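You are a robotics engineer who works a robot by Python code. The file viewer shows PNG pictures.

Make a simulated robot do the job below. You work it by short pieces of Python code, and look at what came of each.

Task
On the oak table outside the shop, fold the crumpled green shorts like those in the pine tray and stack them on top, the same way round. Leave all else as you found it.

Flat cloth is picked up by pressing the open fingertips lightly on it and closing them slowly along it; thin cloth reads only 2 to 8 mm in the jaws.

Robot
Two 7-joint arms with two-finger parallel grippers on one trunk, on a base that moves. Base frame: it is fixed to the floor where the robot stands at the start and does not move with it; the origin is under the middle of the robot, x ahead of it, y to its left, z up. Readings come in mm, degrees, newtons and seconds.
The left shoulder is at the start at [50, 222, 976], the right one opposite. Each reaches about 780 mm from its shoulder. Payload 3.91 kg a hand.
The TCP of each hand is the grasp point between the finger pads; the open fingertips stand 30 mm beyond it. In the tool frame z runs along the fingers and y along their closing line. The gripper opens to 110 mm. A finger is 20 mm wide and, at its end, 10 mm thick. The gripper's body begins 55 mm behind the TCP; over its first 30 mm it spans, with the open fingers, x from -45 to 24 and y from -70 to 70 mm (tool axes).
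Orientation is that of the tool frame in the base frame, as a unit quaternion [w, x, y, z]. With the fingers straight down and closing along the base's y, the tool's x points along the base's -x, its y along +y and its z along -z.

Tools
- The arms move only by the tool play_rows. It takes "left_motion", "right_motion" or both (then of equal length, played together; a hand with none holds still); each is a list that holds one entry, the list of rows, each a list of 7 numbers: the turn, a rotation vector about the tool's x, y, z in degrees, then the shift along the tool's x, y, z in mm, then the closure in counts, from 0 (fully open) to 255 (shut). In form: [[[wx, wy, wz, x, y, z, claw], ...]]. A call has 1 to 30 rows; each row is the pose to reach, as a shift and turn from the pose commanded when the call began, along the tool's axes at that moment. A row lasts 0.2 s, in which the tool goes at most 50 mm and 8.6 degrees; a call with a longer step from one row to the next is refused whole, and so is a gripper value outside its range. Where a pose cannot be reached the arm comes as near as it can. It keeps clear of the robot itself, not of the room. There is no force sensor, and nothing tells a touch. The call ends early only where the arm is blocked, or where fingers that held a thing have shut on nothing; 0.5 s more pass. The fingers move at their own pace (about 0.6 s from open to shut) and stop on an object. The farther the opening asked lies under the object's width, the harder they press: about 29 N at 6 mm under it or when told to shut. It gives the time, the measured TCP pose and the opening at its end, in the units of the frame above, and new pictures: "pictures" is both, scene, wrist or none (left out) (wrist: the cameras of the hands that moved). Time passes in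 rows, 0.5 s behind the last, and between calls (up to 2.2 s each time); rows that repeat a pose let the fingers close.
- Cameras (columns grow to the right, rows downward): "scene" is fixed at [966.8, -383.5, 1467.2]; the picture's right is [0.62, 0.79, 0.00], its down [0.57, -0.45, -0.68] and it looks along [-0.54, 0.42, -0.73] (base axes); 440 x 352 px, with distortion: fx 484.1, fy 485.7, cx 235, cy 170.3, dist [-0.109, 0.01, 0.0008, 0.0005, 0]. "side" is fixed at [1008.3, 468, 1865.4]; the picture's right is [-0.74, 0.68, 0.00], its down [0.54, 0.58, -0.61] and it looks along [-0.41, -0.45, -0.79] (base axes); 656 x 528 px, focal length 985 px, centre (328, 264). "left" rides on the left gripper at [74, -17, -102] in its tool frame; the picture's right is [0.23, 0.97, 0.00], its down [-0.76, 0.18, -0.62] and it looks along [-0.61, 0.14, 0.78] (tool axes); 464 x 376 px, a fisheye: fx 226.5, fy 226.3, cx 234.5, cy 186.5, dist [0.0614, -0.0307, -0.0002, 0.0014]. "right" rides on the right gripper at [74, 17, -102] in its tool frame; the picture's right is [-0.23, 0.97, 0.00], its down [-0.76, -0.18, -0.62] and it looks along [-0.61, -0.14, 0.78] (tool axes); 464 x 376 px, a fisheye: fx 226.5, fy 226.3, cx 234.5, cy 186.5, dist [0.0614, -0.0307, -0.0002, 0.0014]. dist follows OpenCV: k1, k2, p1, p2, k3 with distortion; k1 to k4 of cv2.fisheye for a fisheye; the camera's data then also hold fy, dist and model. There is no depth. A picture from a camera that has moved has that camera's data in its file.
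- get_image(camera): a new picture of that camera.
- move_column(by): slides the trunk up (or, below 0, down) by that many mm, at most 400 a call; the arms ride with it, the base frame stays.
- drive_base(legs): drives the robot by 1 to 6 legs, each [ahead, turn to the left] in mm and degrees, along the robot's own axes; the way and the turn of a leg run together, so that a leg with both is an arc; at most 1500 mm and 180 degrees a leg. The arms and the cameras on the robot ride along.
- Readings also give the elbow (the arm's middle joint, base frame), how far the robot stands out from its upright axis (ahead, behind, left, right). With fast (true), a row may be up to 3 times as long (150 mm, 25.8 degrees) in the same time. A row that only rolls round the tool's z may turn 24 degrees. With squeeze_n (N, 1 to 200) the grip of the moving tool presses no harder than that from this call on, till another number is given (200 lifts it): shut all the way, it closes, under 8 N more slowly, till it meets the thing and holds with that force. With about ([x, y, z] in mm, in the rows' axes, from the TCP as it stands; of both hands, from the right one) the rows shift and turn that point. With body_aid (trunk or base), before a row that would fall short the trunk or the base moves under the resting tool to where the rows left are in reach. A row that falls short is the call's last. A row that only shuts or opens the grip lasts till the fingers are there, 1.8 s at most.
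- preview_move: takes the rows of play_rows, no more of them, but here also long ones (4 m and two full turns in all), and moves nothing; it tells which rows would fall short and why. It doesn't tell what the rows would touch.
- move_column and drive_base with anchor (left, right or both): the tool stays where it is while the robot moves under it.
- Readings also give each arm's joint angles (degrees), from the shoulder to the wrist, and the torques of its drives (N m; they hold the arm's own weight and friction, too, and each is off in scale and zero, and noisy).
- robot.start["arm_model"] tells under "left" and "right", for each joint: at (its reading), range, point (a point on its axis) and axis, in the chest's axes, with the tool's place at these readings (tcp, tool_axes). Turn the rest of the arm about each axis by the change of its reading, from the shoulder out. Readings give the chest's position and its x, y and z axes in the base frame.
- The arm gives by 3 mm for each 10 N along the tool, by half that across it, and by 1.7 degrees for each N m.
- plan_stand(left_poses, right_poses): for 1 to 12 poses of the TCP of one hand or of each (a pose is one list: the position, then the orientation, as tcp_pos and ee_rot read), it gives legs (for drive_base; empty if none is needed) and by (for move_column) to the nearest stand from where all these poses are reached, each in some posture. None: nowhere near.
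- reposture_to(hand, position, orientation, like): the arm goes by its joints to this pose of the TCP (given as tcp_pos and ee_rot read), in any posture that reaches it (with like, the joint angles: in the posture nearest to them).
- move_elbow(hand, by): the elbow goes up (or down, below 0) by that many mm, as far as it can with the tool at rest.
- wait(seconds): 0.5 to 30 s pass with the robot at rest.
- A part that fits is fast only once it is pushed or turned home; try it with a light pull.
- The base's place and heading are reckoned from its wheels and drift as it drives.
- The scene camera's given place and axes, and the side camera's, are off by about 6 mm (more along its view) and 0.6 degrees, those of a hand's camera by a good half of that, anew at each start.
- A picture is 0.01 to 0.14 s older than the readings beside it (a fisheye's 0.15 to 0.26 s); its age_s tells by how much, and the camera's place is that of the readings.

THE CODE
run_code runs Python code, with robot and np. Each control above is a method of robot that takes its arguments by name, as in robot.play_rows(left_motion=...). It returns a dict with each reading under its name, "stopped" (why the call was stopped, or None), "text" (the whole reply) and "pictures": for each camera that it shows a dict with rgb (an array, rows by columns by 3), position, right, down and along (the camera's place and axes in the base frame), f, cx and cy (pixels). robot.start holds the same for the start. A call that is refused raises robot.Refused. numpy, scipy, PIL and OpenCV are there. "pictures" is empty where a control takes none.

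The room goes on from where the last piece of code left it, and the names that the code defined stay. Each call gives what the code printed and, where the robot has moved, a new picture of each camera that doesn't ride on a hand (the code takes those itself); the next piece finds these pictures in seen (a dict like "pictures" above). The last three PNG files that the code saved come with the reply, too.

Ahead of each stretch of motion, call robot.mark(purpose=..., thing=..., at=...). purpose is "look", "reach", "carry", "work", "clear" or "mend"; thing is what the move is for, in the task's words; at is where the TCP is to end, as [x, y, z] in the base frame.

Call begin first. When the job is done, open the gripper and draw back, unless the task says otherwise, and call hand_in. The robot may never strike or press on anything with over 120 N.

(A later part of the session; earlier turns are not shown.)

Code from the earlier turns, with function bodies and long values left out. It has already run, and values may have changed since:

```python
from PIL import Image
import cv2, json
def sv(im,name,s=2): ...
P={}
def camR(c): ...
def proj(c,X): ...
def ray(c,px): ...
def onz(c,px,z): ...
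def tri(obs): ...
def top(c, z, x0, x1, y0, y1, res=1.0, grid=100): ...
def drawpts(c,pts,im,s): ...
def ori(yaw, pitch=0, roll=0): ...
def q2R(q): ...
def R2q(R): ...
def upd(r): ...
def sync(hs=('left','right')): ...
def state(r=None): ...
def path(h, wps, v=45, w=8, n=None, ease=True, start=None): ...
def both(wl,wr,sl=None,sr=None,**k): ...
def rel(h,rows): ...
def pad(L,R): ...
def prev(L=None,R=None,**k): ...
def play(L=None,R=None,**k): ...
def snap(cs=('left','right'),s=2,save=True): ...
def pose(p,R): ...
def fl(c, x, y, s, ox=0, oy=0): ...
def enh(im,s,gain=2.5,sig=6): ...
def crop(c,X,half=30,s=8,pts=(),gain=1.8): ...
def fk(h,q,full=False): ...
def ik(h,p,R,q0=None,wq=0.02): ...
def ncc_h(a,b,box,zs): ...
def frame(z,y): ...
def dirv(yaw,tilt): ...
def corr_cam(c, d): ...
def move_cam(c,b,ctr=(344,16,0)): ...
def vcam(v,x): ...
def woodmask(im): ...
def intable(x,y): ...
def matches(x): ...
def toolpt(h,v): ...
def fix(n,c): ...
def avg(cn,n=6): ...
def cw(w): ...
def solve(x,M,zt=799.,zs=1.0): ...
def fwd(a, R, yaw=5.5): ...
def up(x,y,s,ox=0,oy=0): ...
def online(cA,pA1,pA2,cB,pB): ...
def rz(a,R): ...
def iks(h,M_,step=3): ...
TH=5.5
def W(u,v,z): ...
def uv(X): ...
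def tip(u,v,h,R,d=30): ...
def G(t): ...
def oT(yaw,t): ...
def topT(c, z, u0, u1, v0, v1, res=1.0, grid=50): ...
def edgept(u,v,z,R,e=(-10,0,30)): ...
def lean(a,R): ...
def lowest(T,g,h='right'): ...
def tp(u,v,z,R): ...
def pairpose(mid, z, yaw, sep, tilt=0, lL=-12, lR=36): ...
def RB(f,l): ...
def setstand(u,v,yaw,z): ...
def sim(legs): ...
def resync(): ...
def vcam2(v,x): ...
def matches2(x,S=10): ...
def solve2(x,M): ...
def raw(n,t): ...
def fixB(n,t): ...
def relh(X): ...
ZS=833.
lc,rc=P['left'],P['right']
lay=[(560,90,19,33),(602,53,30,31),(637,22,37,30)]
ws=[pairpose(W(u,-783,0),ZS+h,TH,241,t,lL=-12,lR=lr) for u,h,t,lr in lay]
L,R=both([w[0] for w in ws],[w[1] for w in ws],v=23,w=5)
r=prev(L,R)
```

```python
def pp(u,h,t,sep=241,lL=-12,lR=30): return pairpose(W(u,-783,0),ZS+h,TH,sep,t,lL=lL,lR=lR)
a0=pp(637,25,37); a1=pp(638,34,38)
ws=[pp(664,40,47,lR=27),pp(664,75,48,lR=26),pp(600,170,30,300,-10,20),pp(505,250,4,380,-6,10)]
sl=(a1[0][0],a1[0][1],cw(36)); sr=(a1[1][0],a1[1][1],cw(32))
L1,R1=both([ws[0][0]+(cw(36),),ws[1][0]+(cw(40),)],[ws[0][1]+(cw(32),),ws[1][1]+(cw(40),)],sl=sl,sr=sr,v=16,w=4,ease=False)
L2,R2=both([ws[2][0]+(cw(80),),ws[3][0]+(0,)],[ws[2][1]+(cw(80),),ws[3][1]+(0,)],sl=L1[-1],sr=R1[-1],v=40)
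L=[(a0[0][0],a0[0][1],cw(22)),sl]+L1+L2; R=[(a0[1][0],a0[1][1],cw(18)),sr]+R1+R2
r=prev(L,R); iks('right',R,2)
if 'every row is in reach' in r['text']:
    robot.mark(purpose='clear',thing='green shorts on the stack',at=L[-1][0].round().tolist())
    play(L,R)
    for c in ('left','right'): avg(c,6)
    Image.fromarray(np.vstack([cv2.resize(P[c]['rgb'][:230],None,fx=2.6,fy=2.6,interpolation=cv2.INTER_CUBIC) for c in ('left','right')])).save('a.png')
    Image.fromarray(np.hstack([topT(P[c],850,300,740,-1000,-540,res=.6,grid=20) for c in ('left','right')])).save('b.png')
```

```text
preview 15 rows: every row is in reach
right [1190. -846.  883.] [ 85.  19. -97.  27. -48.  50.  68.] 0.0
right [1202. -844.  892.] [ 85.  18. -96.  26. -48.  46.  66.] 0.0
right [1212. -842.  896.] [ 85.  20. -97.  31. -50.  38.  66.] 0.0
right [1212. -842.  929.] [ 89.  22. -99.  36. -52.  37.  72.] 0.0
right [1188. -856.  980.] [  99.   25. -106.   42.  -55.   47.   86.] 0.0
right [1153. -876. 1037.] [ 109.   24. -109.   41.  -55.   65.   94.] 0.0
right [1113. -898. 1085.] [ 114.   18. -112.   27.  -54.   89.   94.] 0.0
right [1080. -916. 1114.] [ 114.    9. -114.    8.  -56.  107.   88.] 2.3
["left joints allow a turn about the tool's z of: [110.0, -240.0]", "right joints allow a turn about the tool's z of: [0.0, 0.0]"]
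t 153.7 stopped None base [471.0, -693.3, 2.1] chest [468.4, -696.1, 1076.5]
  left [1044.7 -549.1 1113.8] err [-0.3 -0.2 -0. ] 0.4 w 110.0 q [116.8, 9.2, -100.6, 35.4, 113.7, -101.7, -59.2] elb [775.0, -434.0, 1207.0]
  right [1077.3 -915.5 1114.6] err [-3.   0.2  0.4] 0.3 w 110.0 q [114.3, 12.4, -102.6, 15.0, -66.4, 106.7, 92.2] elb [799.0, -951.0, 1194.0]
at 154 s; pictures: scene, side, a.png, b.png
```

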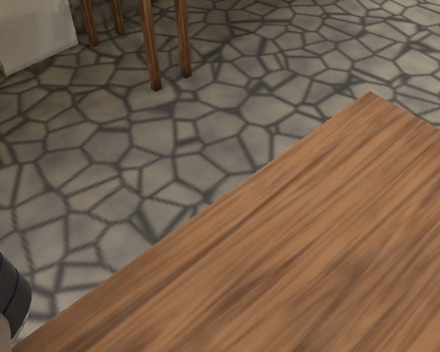

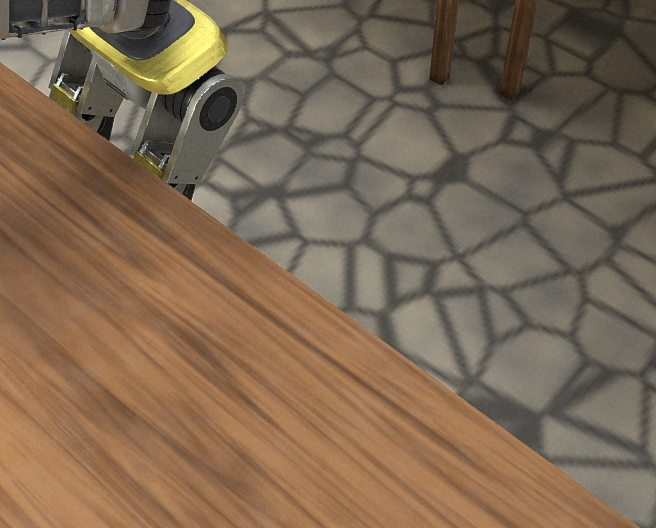

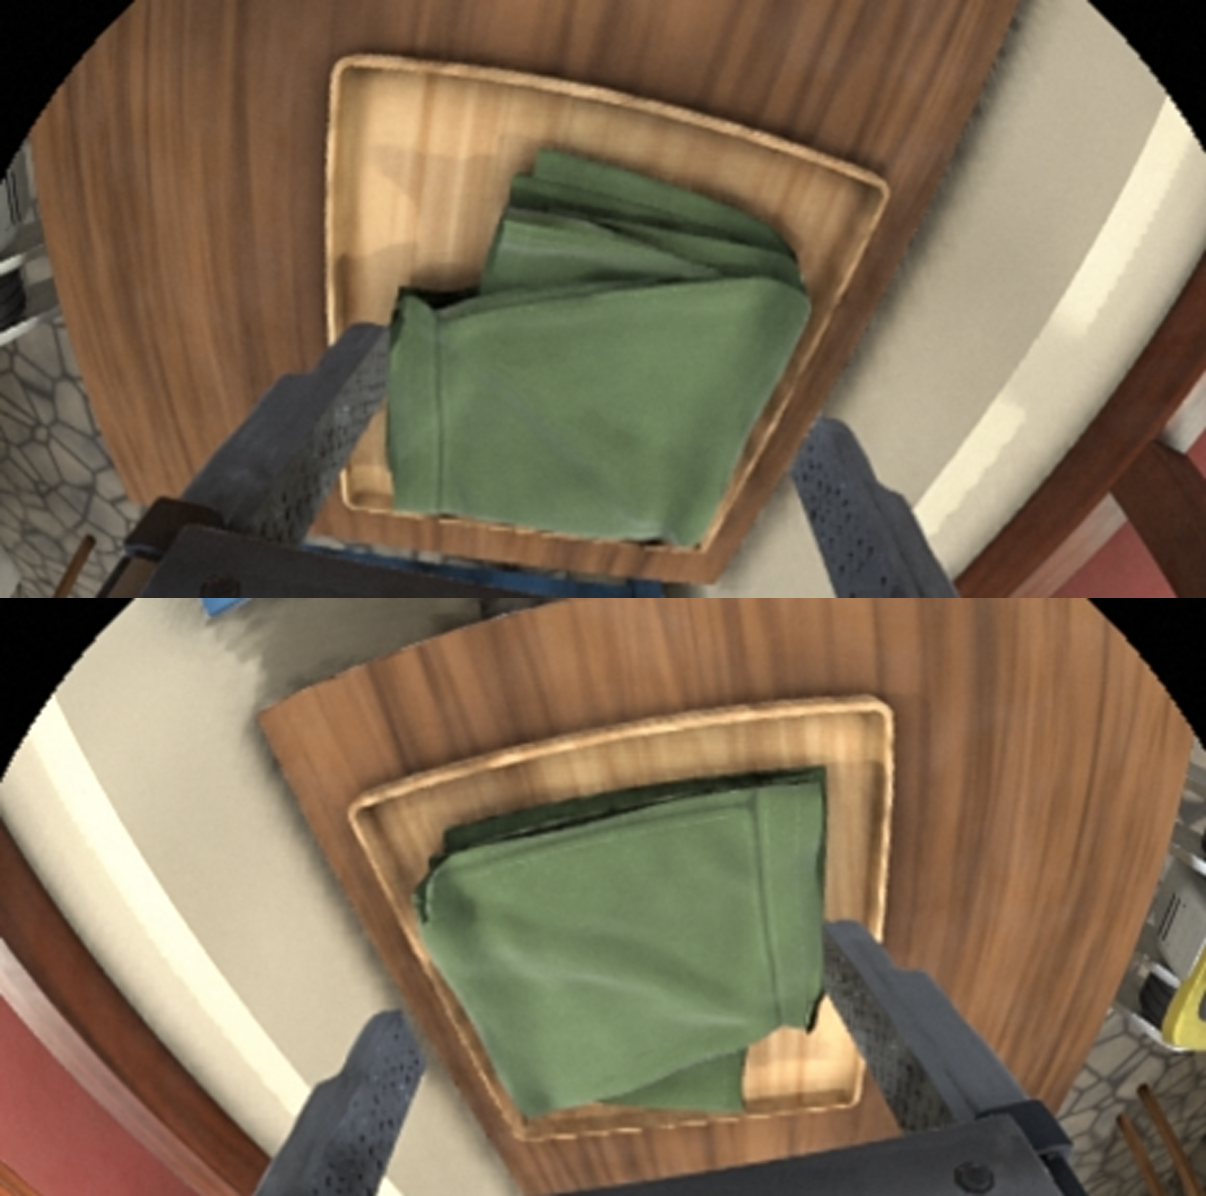

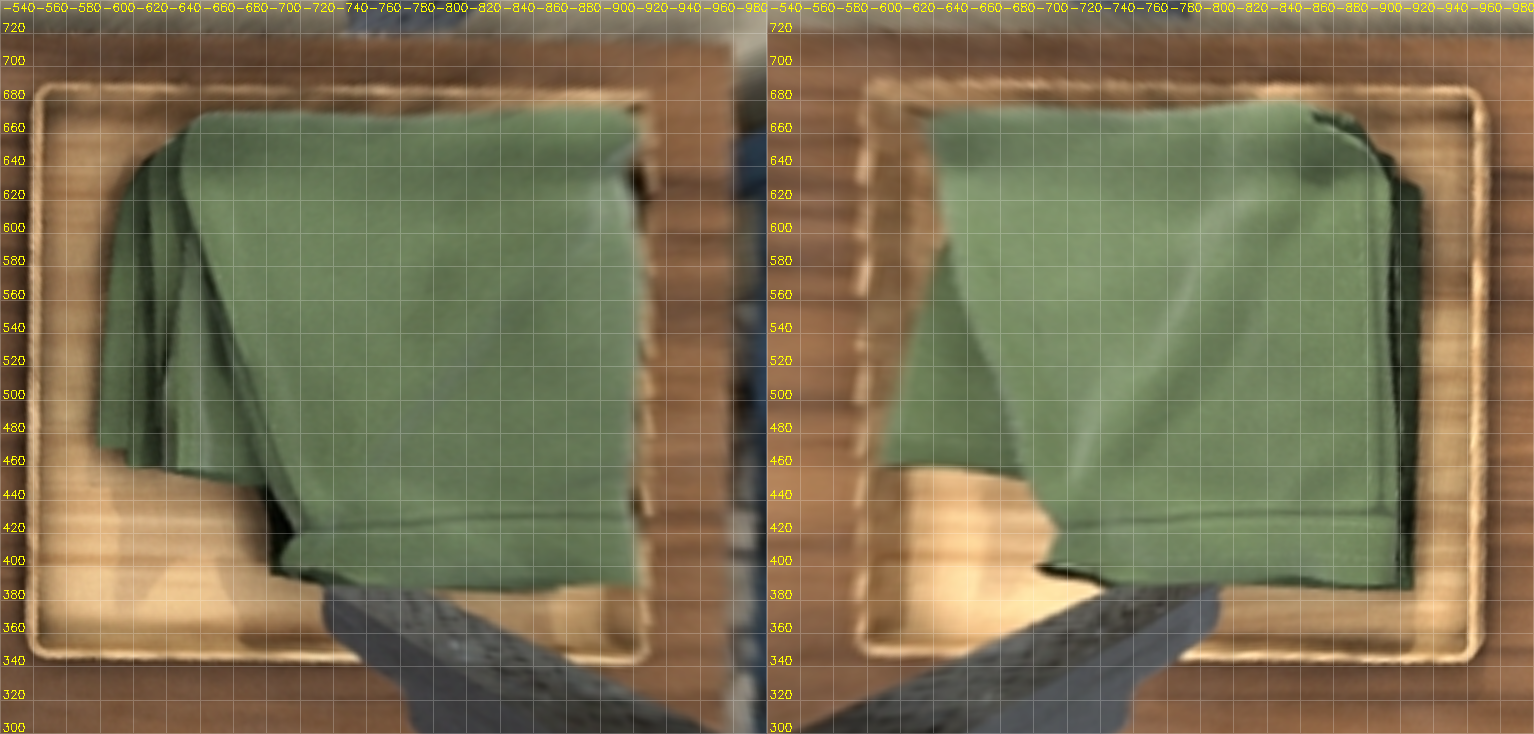

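```python
lc,rc=avg('left',10),avg('right',10)
def L_(x,y): return up(x,y,2.6)
def R_(x,y): return up(x,y-598,2.6)
for lab,a,b in [('far left crest',(806,297),(525,1115)),('far right crest',(700,542),(425,925)),('waist right',(396,511),(822,782)),('waist left',(402,292),(811,1031)),('hem corner',(503,222),(741,1109)),('band seam left',(436,315),(779,1027)),('band seam right',(443,514),(753,795)),('tray FL',(886,188),(520,1137)),('tray NR',(345,508),(886,702))]:
    X,e=tri([(lc,L_(*a)),(rc,R_(*b))]); print(lab,uv(X).round(),e)
Image.fromarray(enh(lc['rgb'][45:220,140:325],6,gain=2)).save('a.png'); Image.fromarray(enh(rc['rgb'][50:215,150:335],6,gain=2)).save('b.png')
```

```text
far left crest [ 662. -651.  859.] [np.float64(1.3), np.float64(0.9)]
far right crest [ 657. -881.  879.] [np.float64(0.9), np.float64(1.1)]
waist right [ 391. -919.  855.] [np.float64(0.6), np.float64(0.9)]
waist left [ 398. -705.  852.] [np.float64(0.0), np.float64(0.0)]
hem corner [ 462. -639.  873.] [np.float64(1.3), np.float64(0.8)]
band seam left [ 424. -717.  855.] [np.float64(0.8), np.float64(0.7)]
band seam right [ 434. -915.  854.] [np.float64(0.5), np.float64(0.8)]
tray FL [ 704. -568.  821.] [np.float64(0.5), np.float64(0.3)]
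tray NR [ 335. -958.  825.] [np.float64(0.8), np.float64(1.2)]
at 154 s; pictures: a.png, b.png
```

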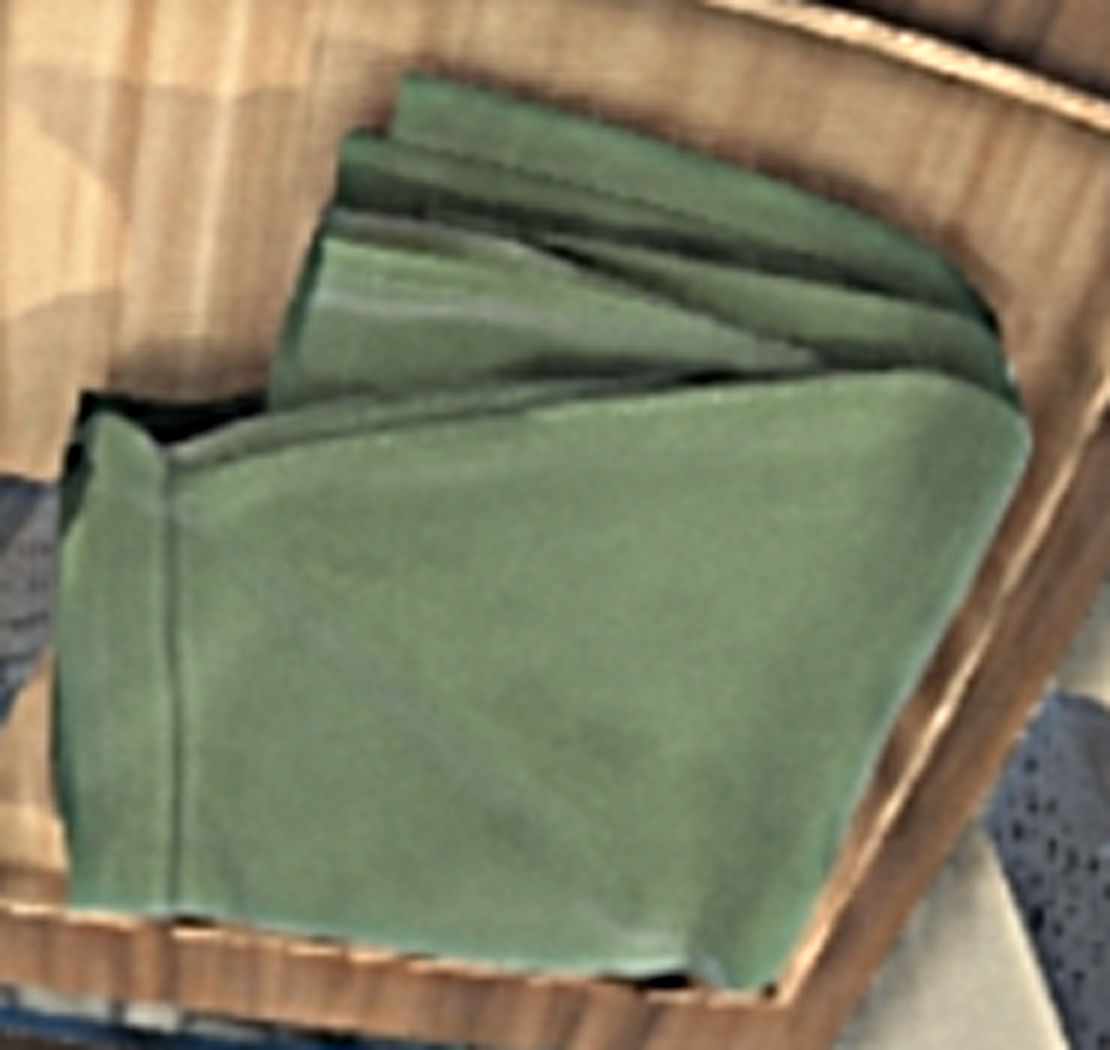

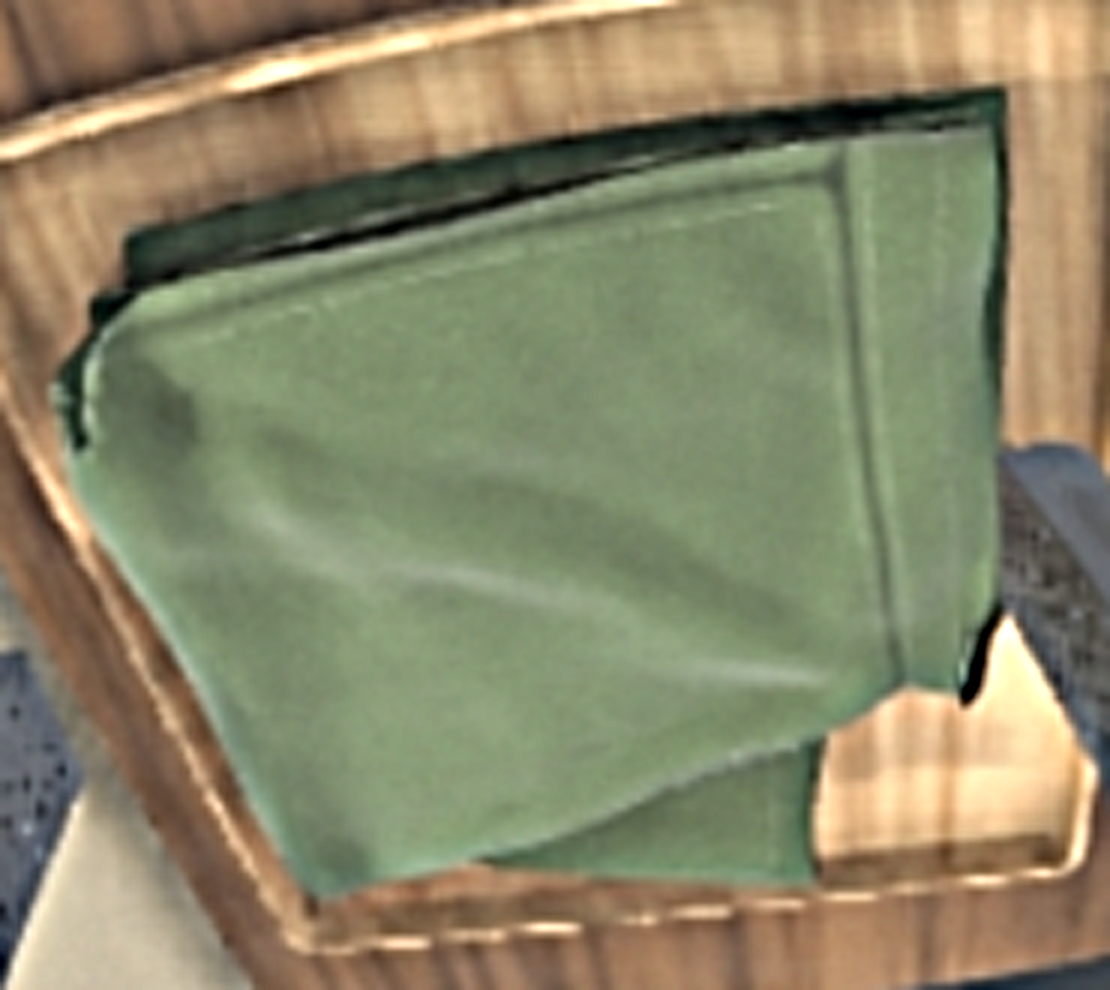

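```python
from PIL import Image
ims=[]
for c in ['scene','side','left','right']:
    r=robot.get_image(camera=c)
    p=r['pictures'][c]
    ims.append(p['rgb'])
print(r['text'][:1500])
Image.fromarray(ims[0]).resize((880,704),Image.LANCZOS).save('f_scene.png')
Image.fromarray(ims[1]).resize((984,792),Image.LANCZOS).save('f_side.png')
Image.fromarray(np.hstack([ims[2],ims[3]])).resize((1392,564),Image.LANCZOS).save('f_hands.png')
```

```text
taken
at 154 s; pictures: f_scene.png, f_side.png, f_hands.png
```

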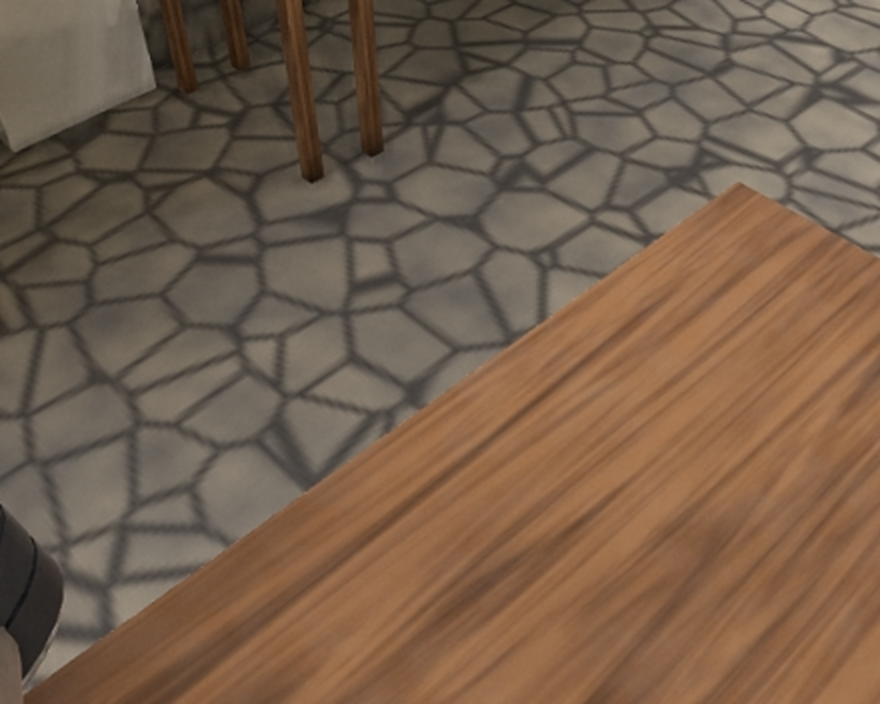

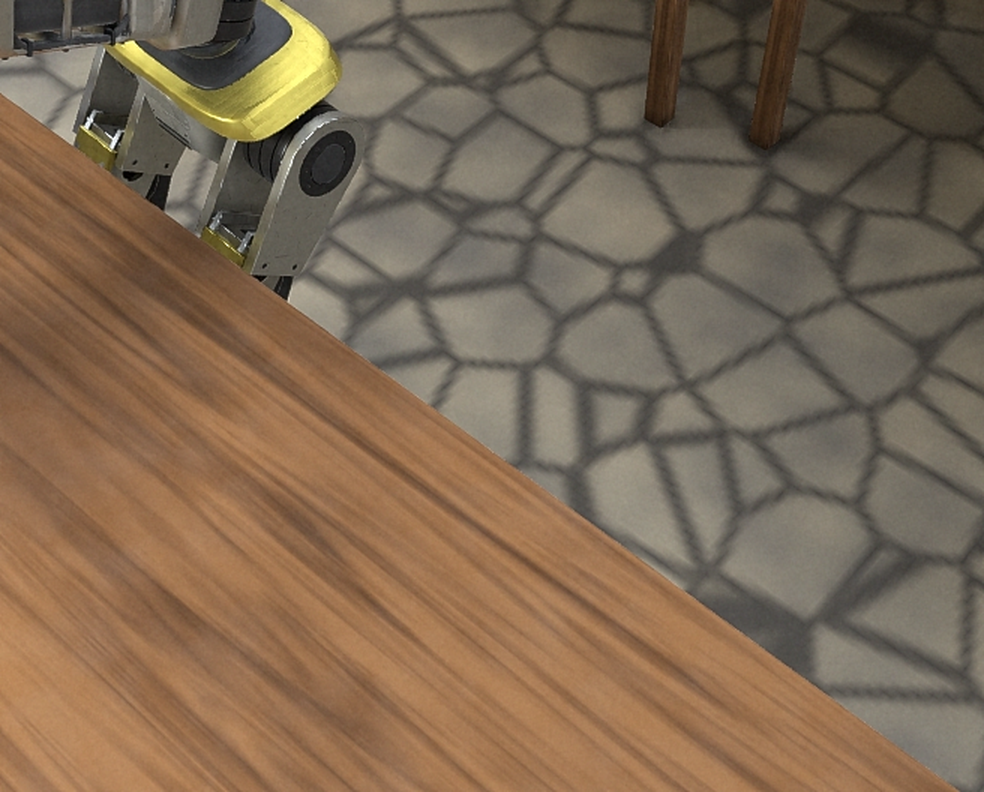

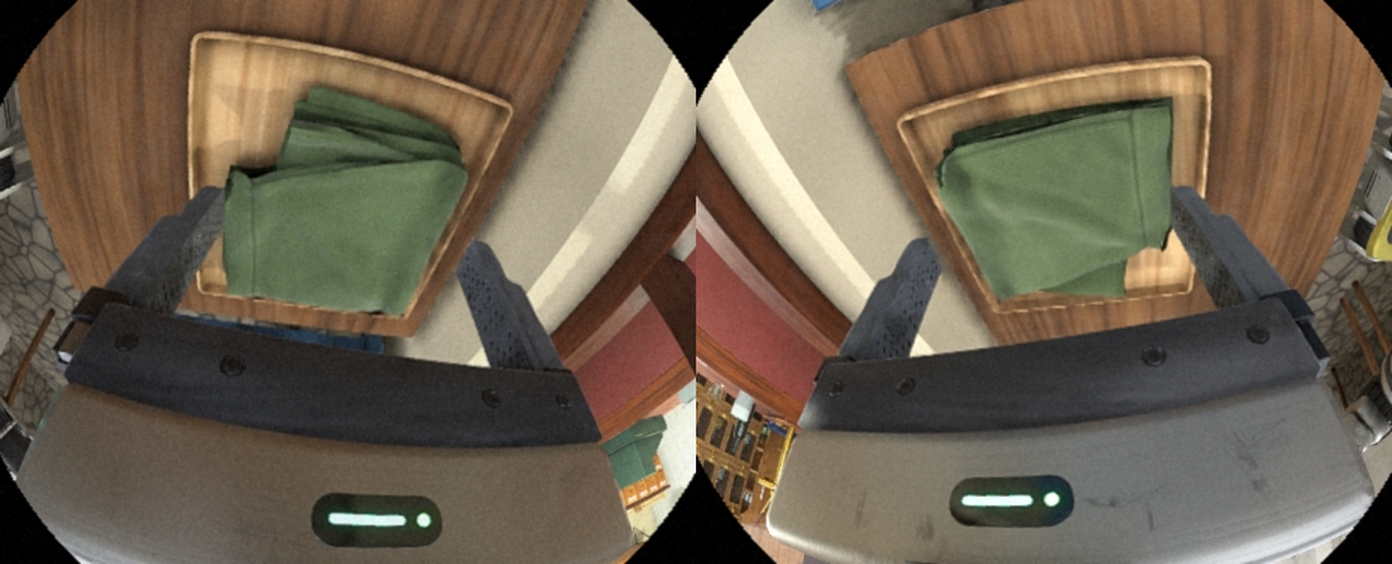

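```python
L=ims[2][10:230,110:360]; R=ims[3][20:240,110:360]
Image.fromarray(np.hstack([L,R])).resize((1750,770),Image.LANCZOS).save('f_zoom.png')
```

```text
at 154 s; pictures: f_zoom.png
```

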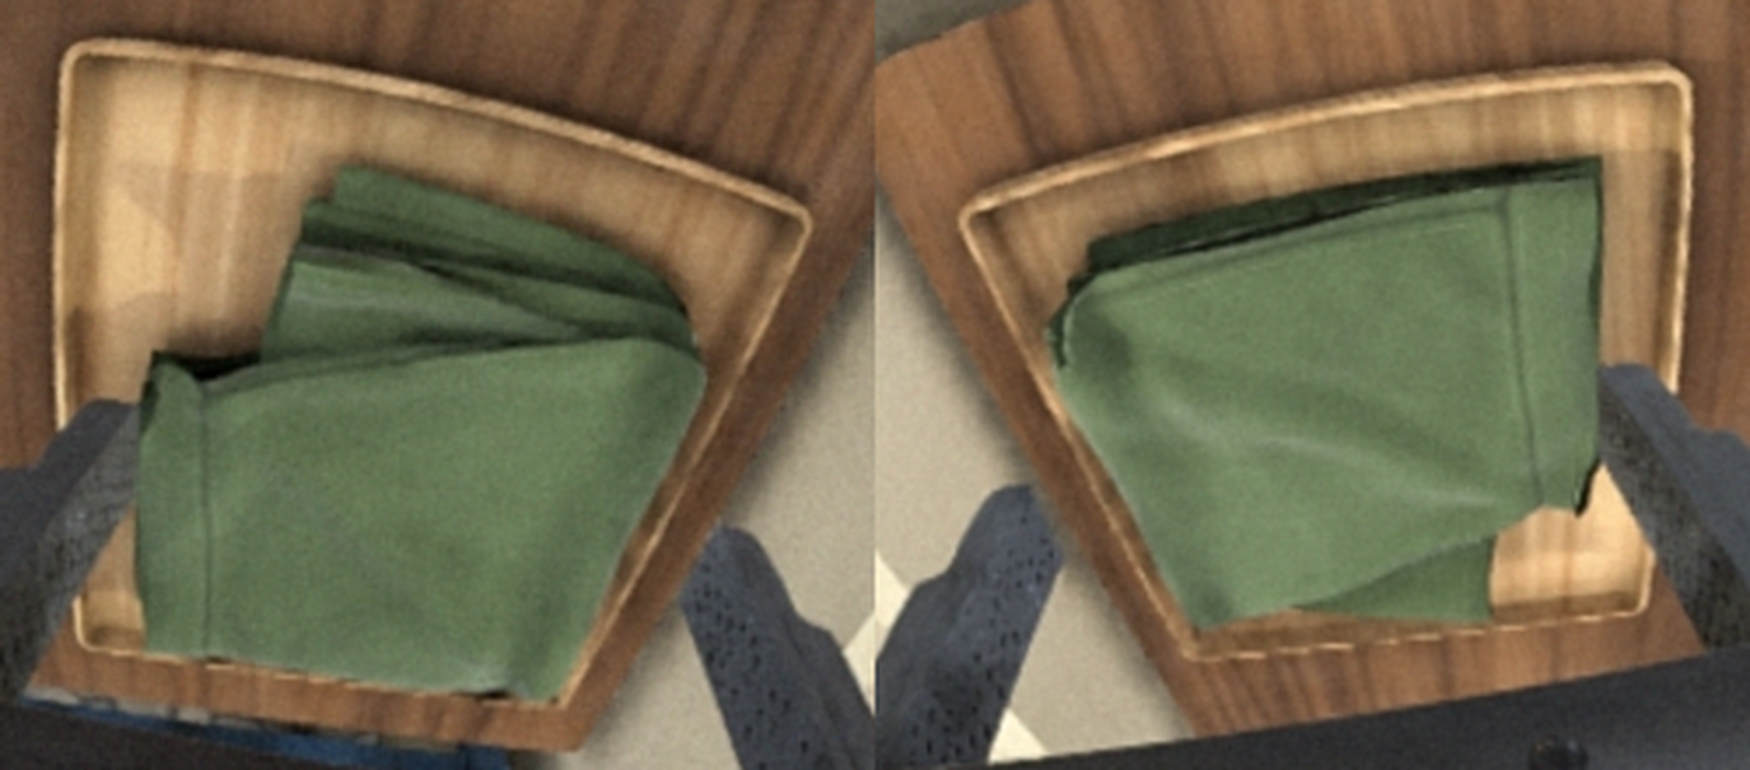

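Request:
hand_in()

```text
Handed in.
```

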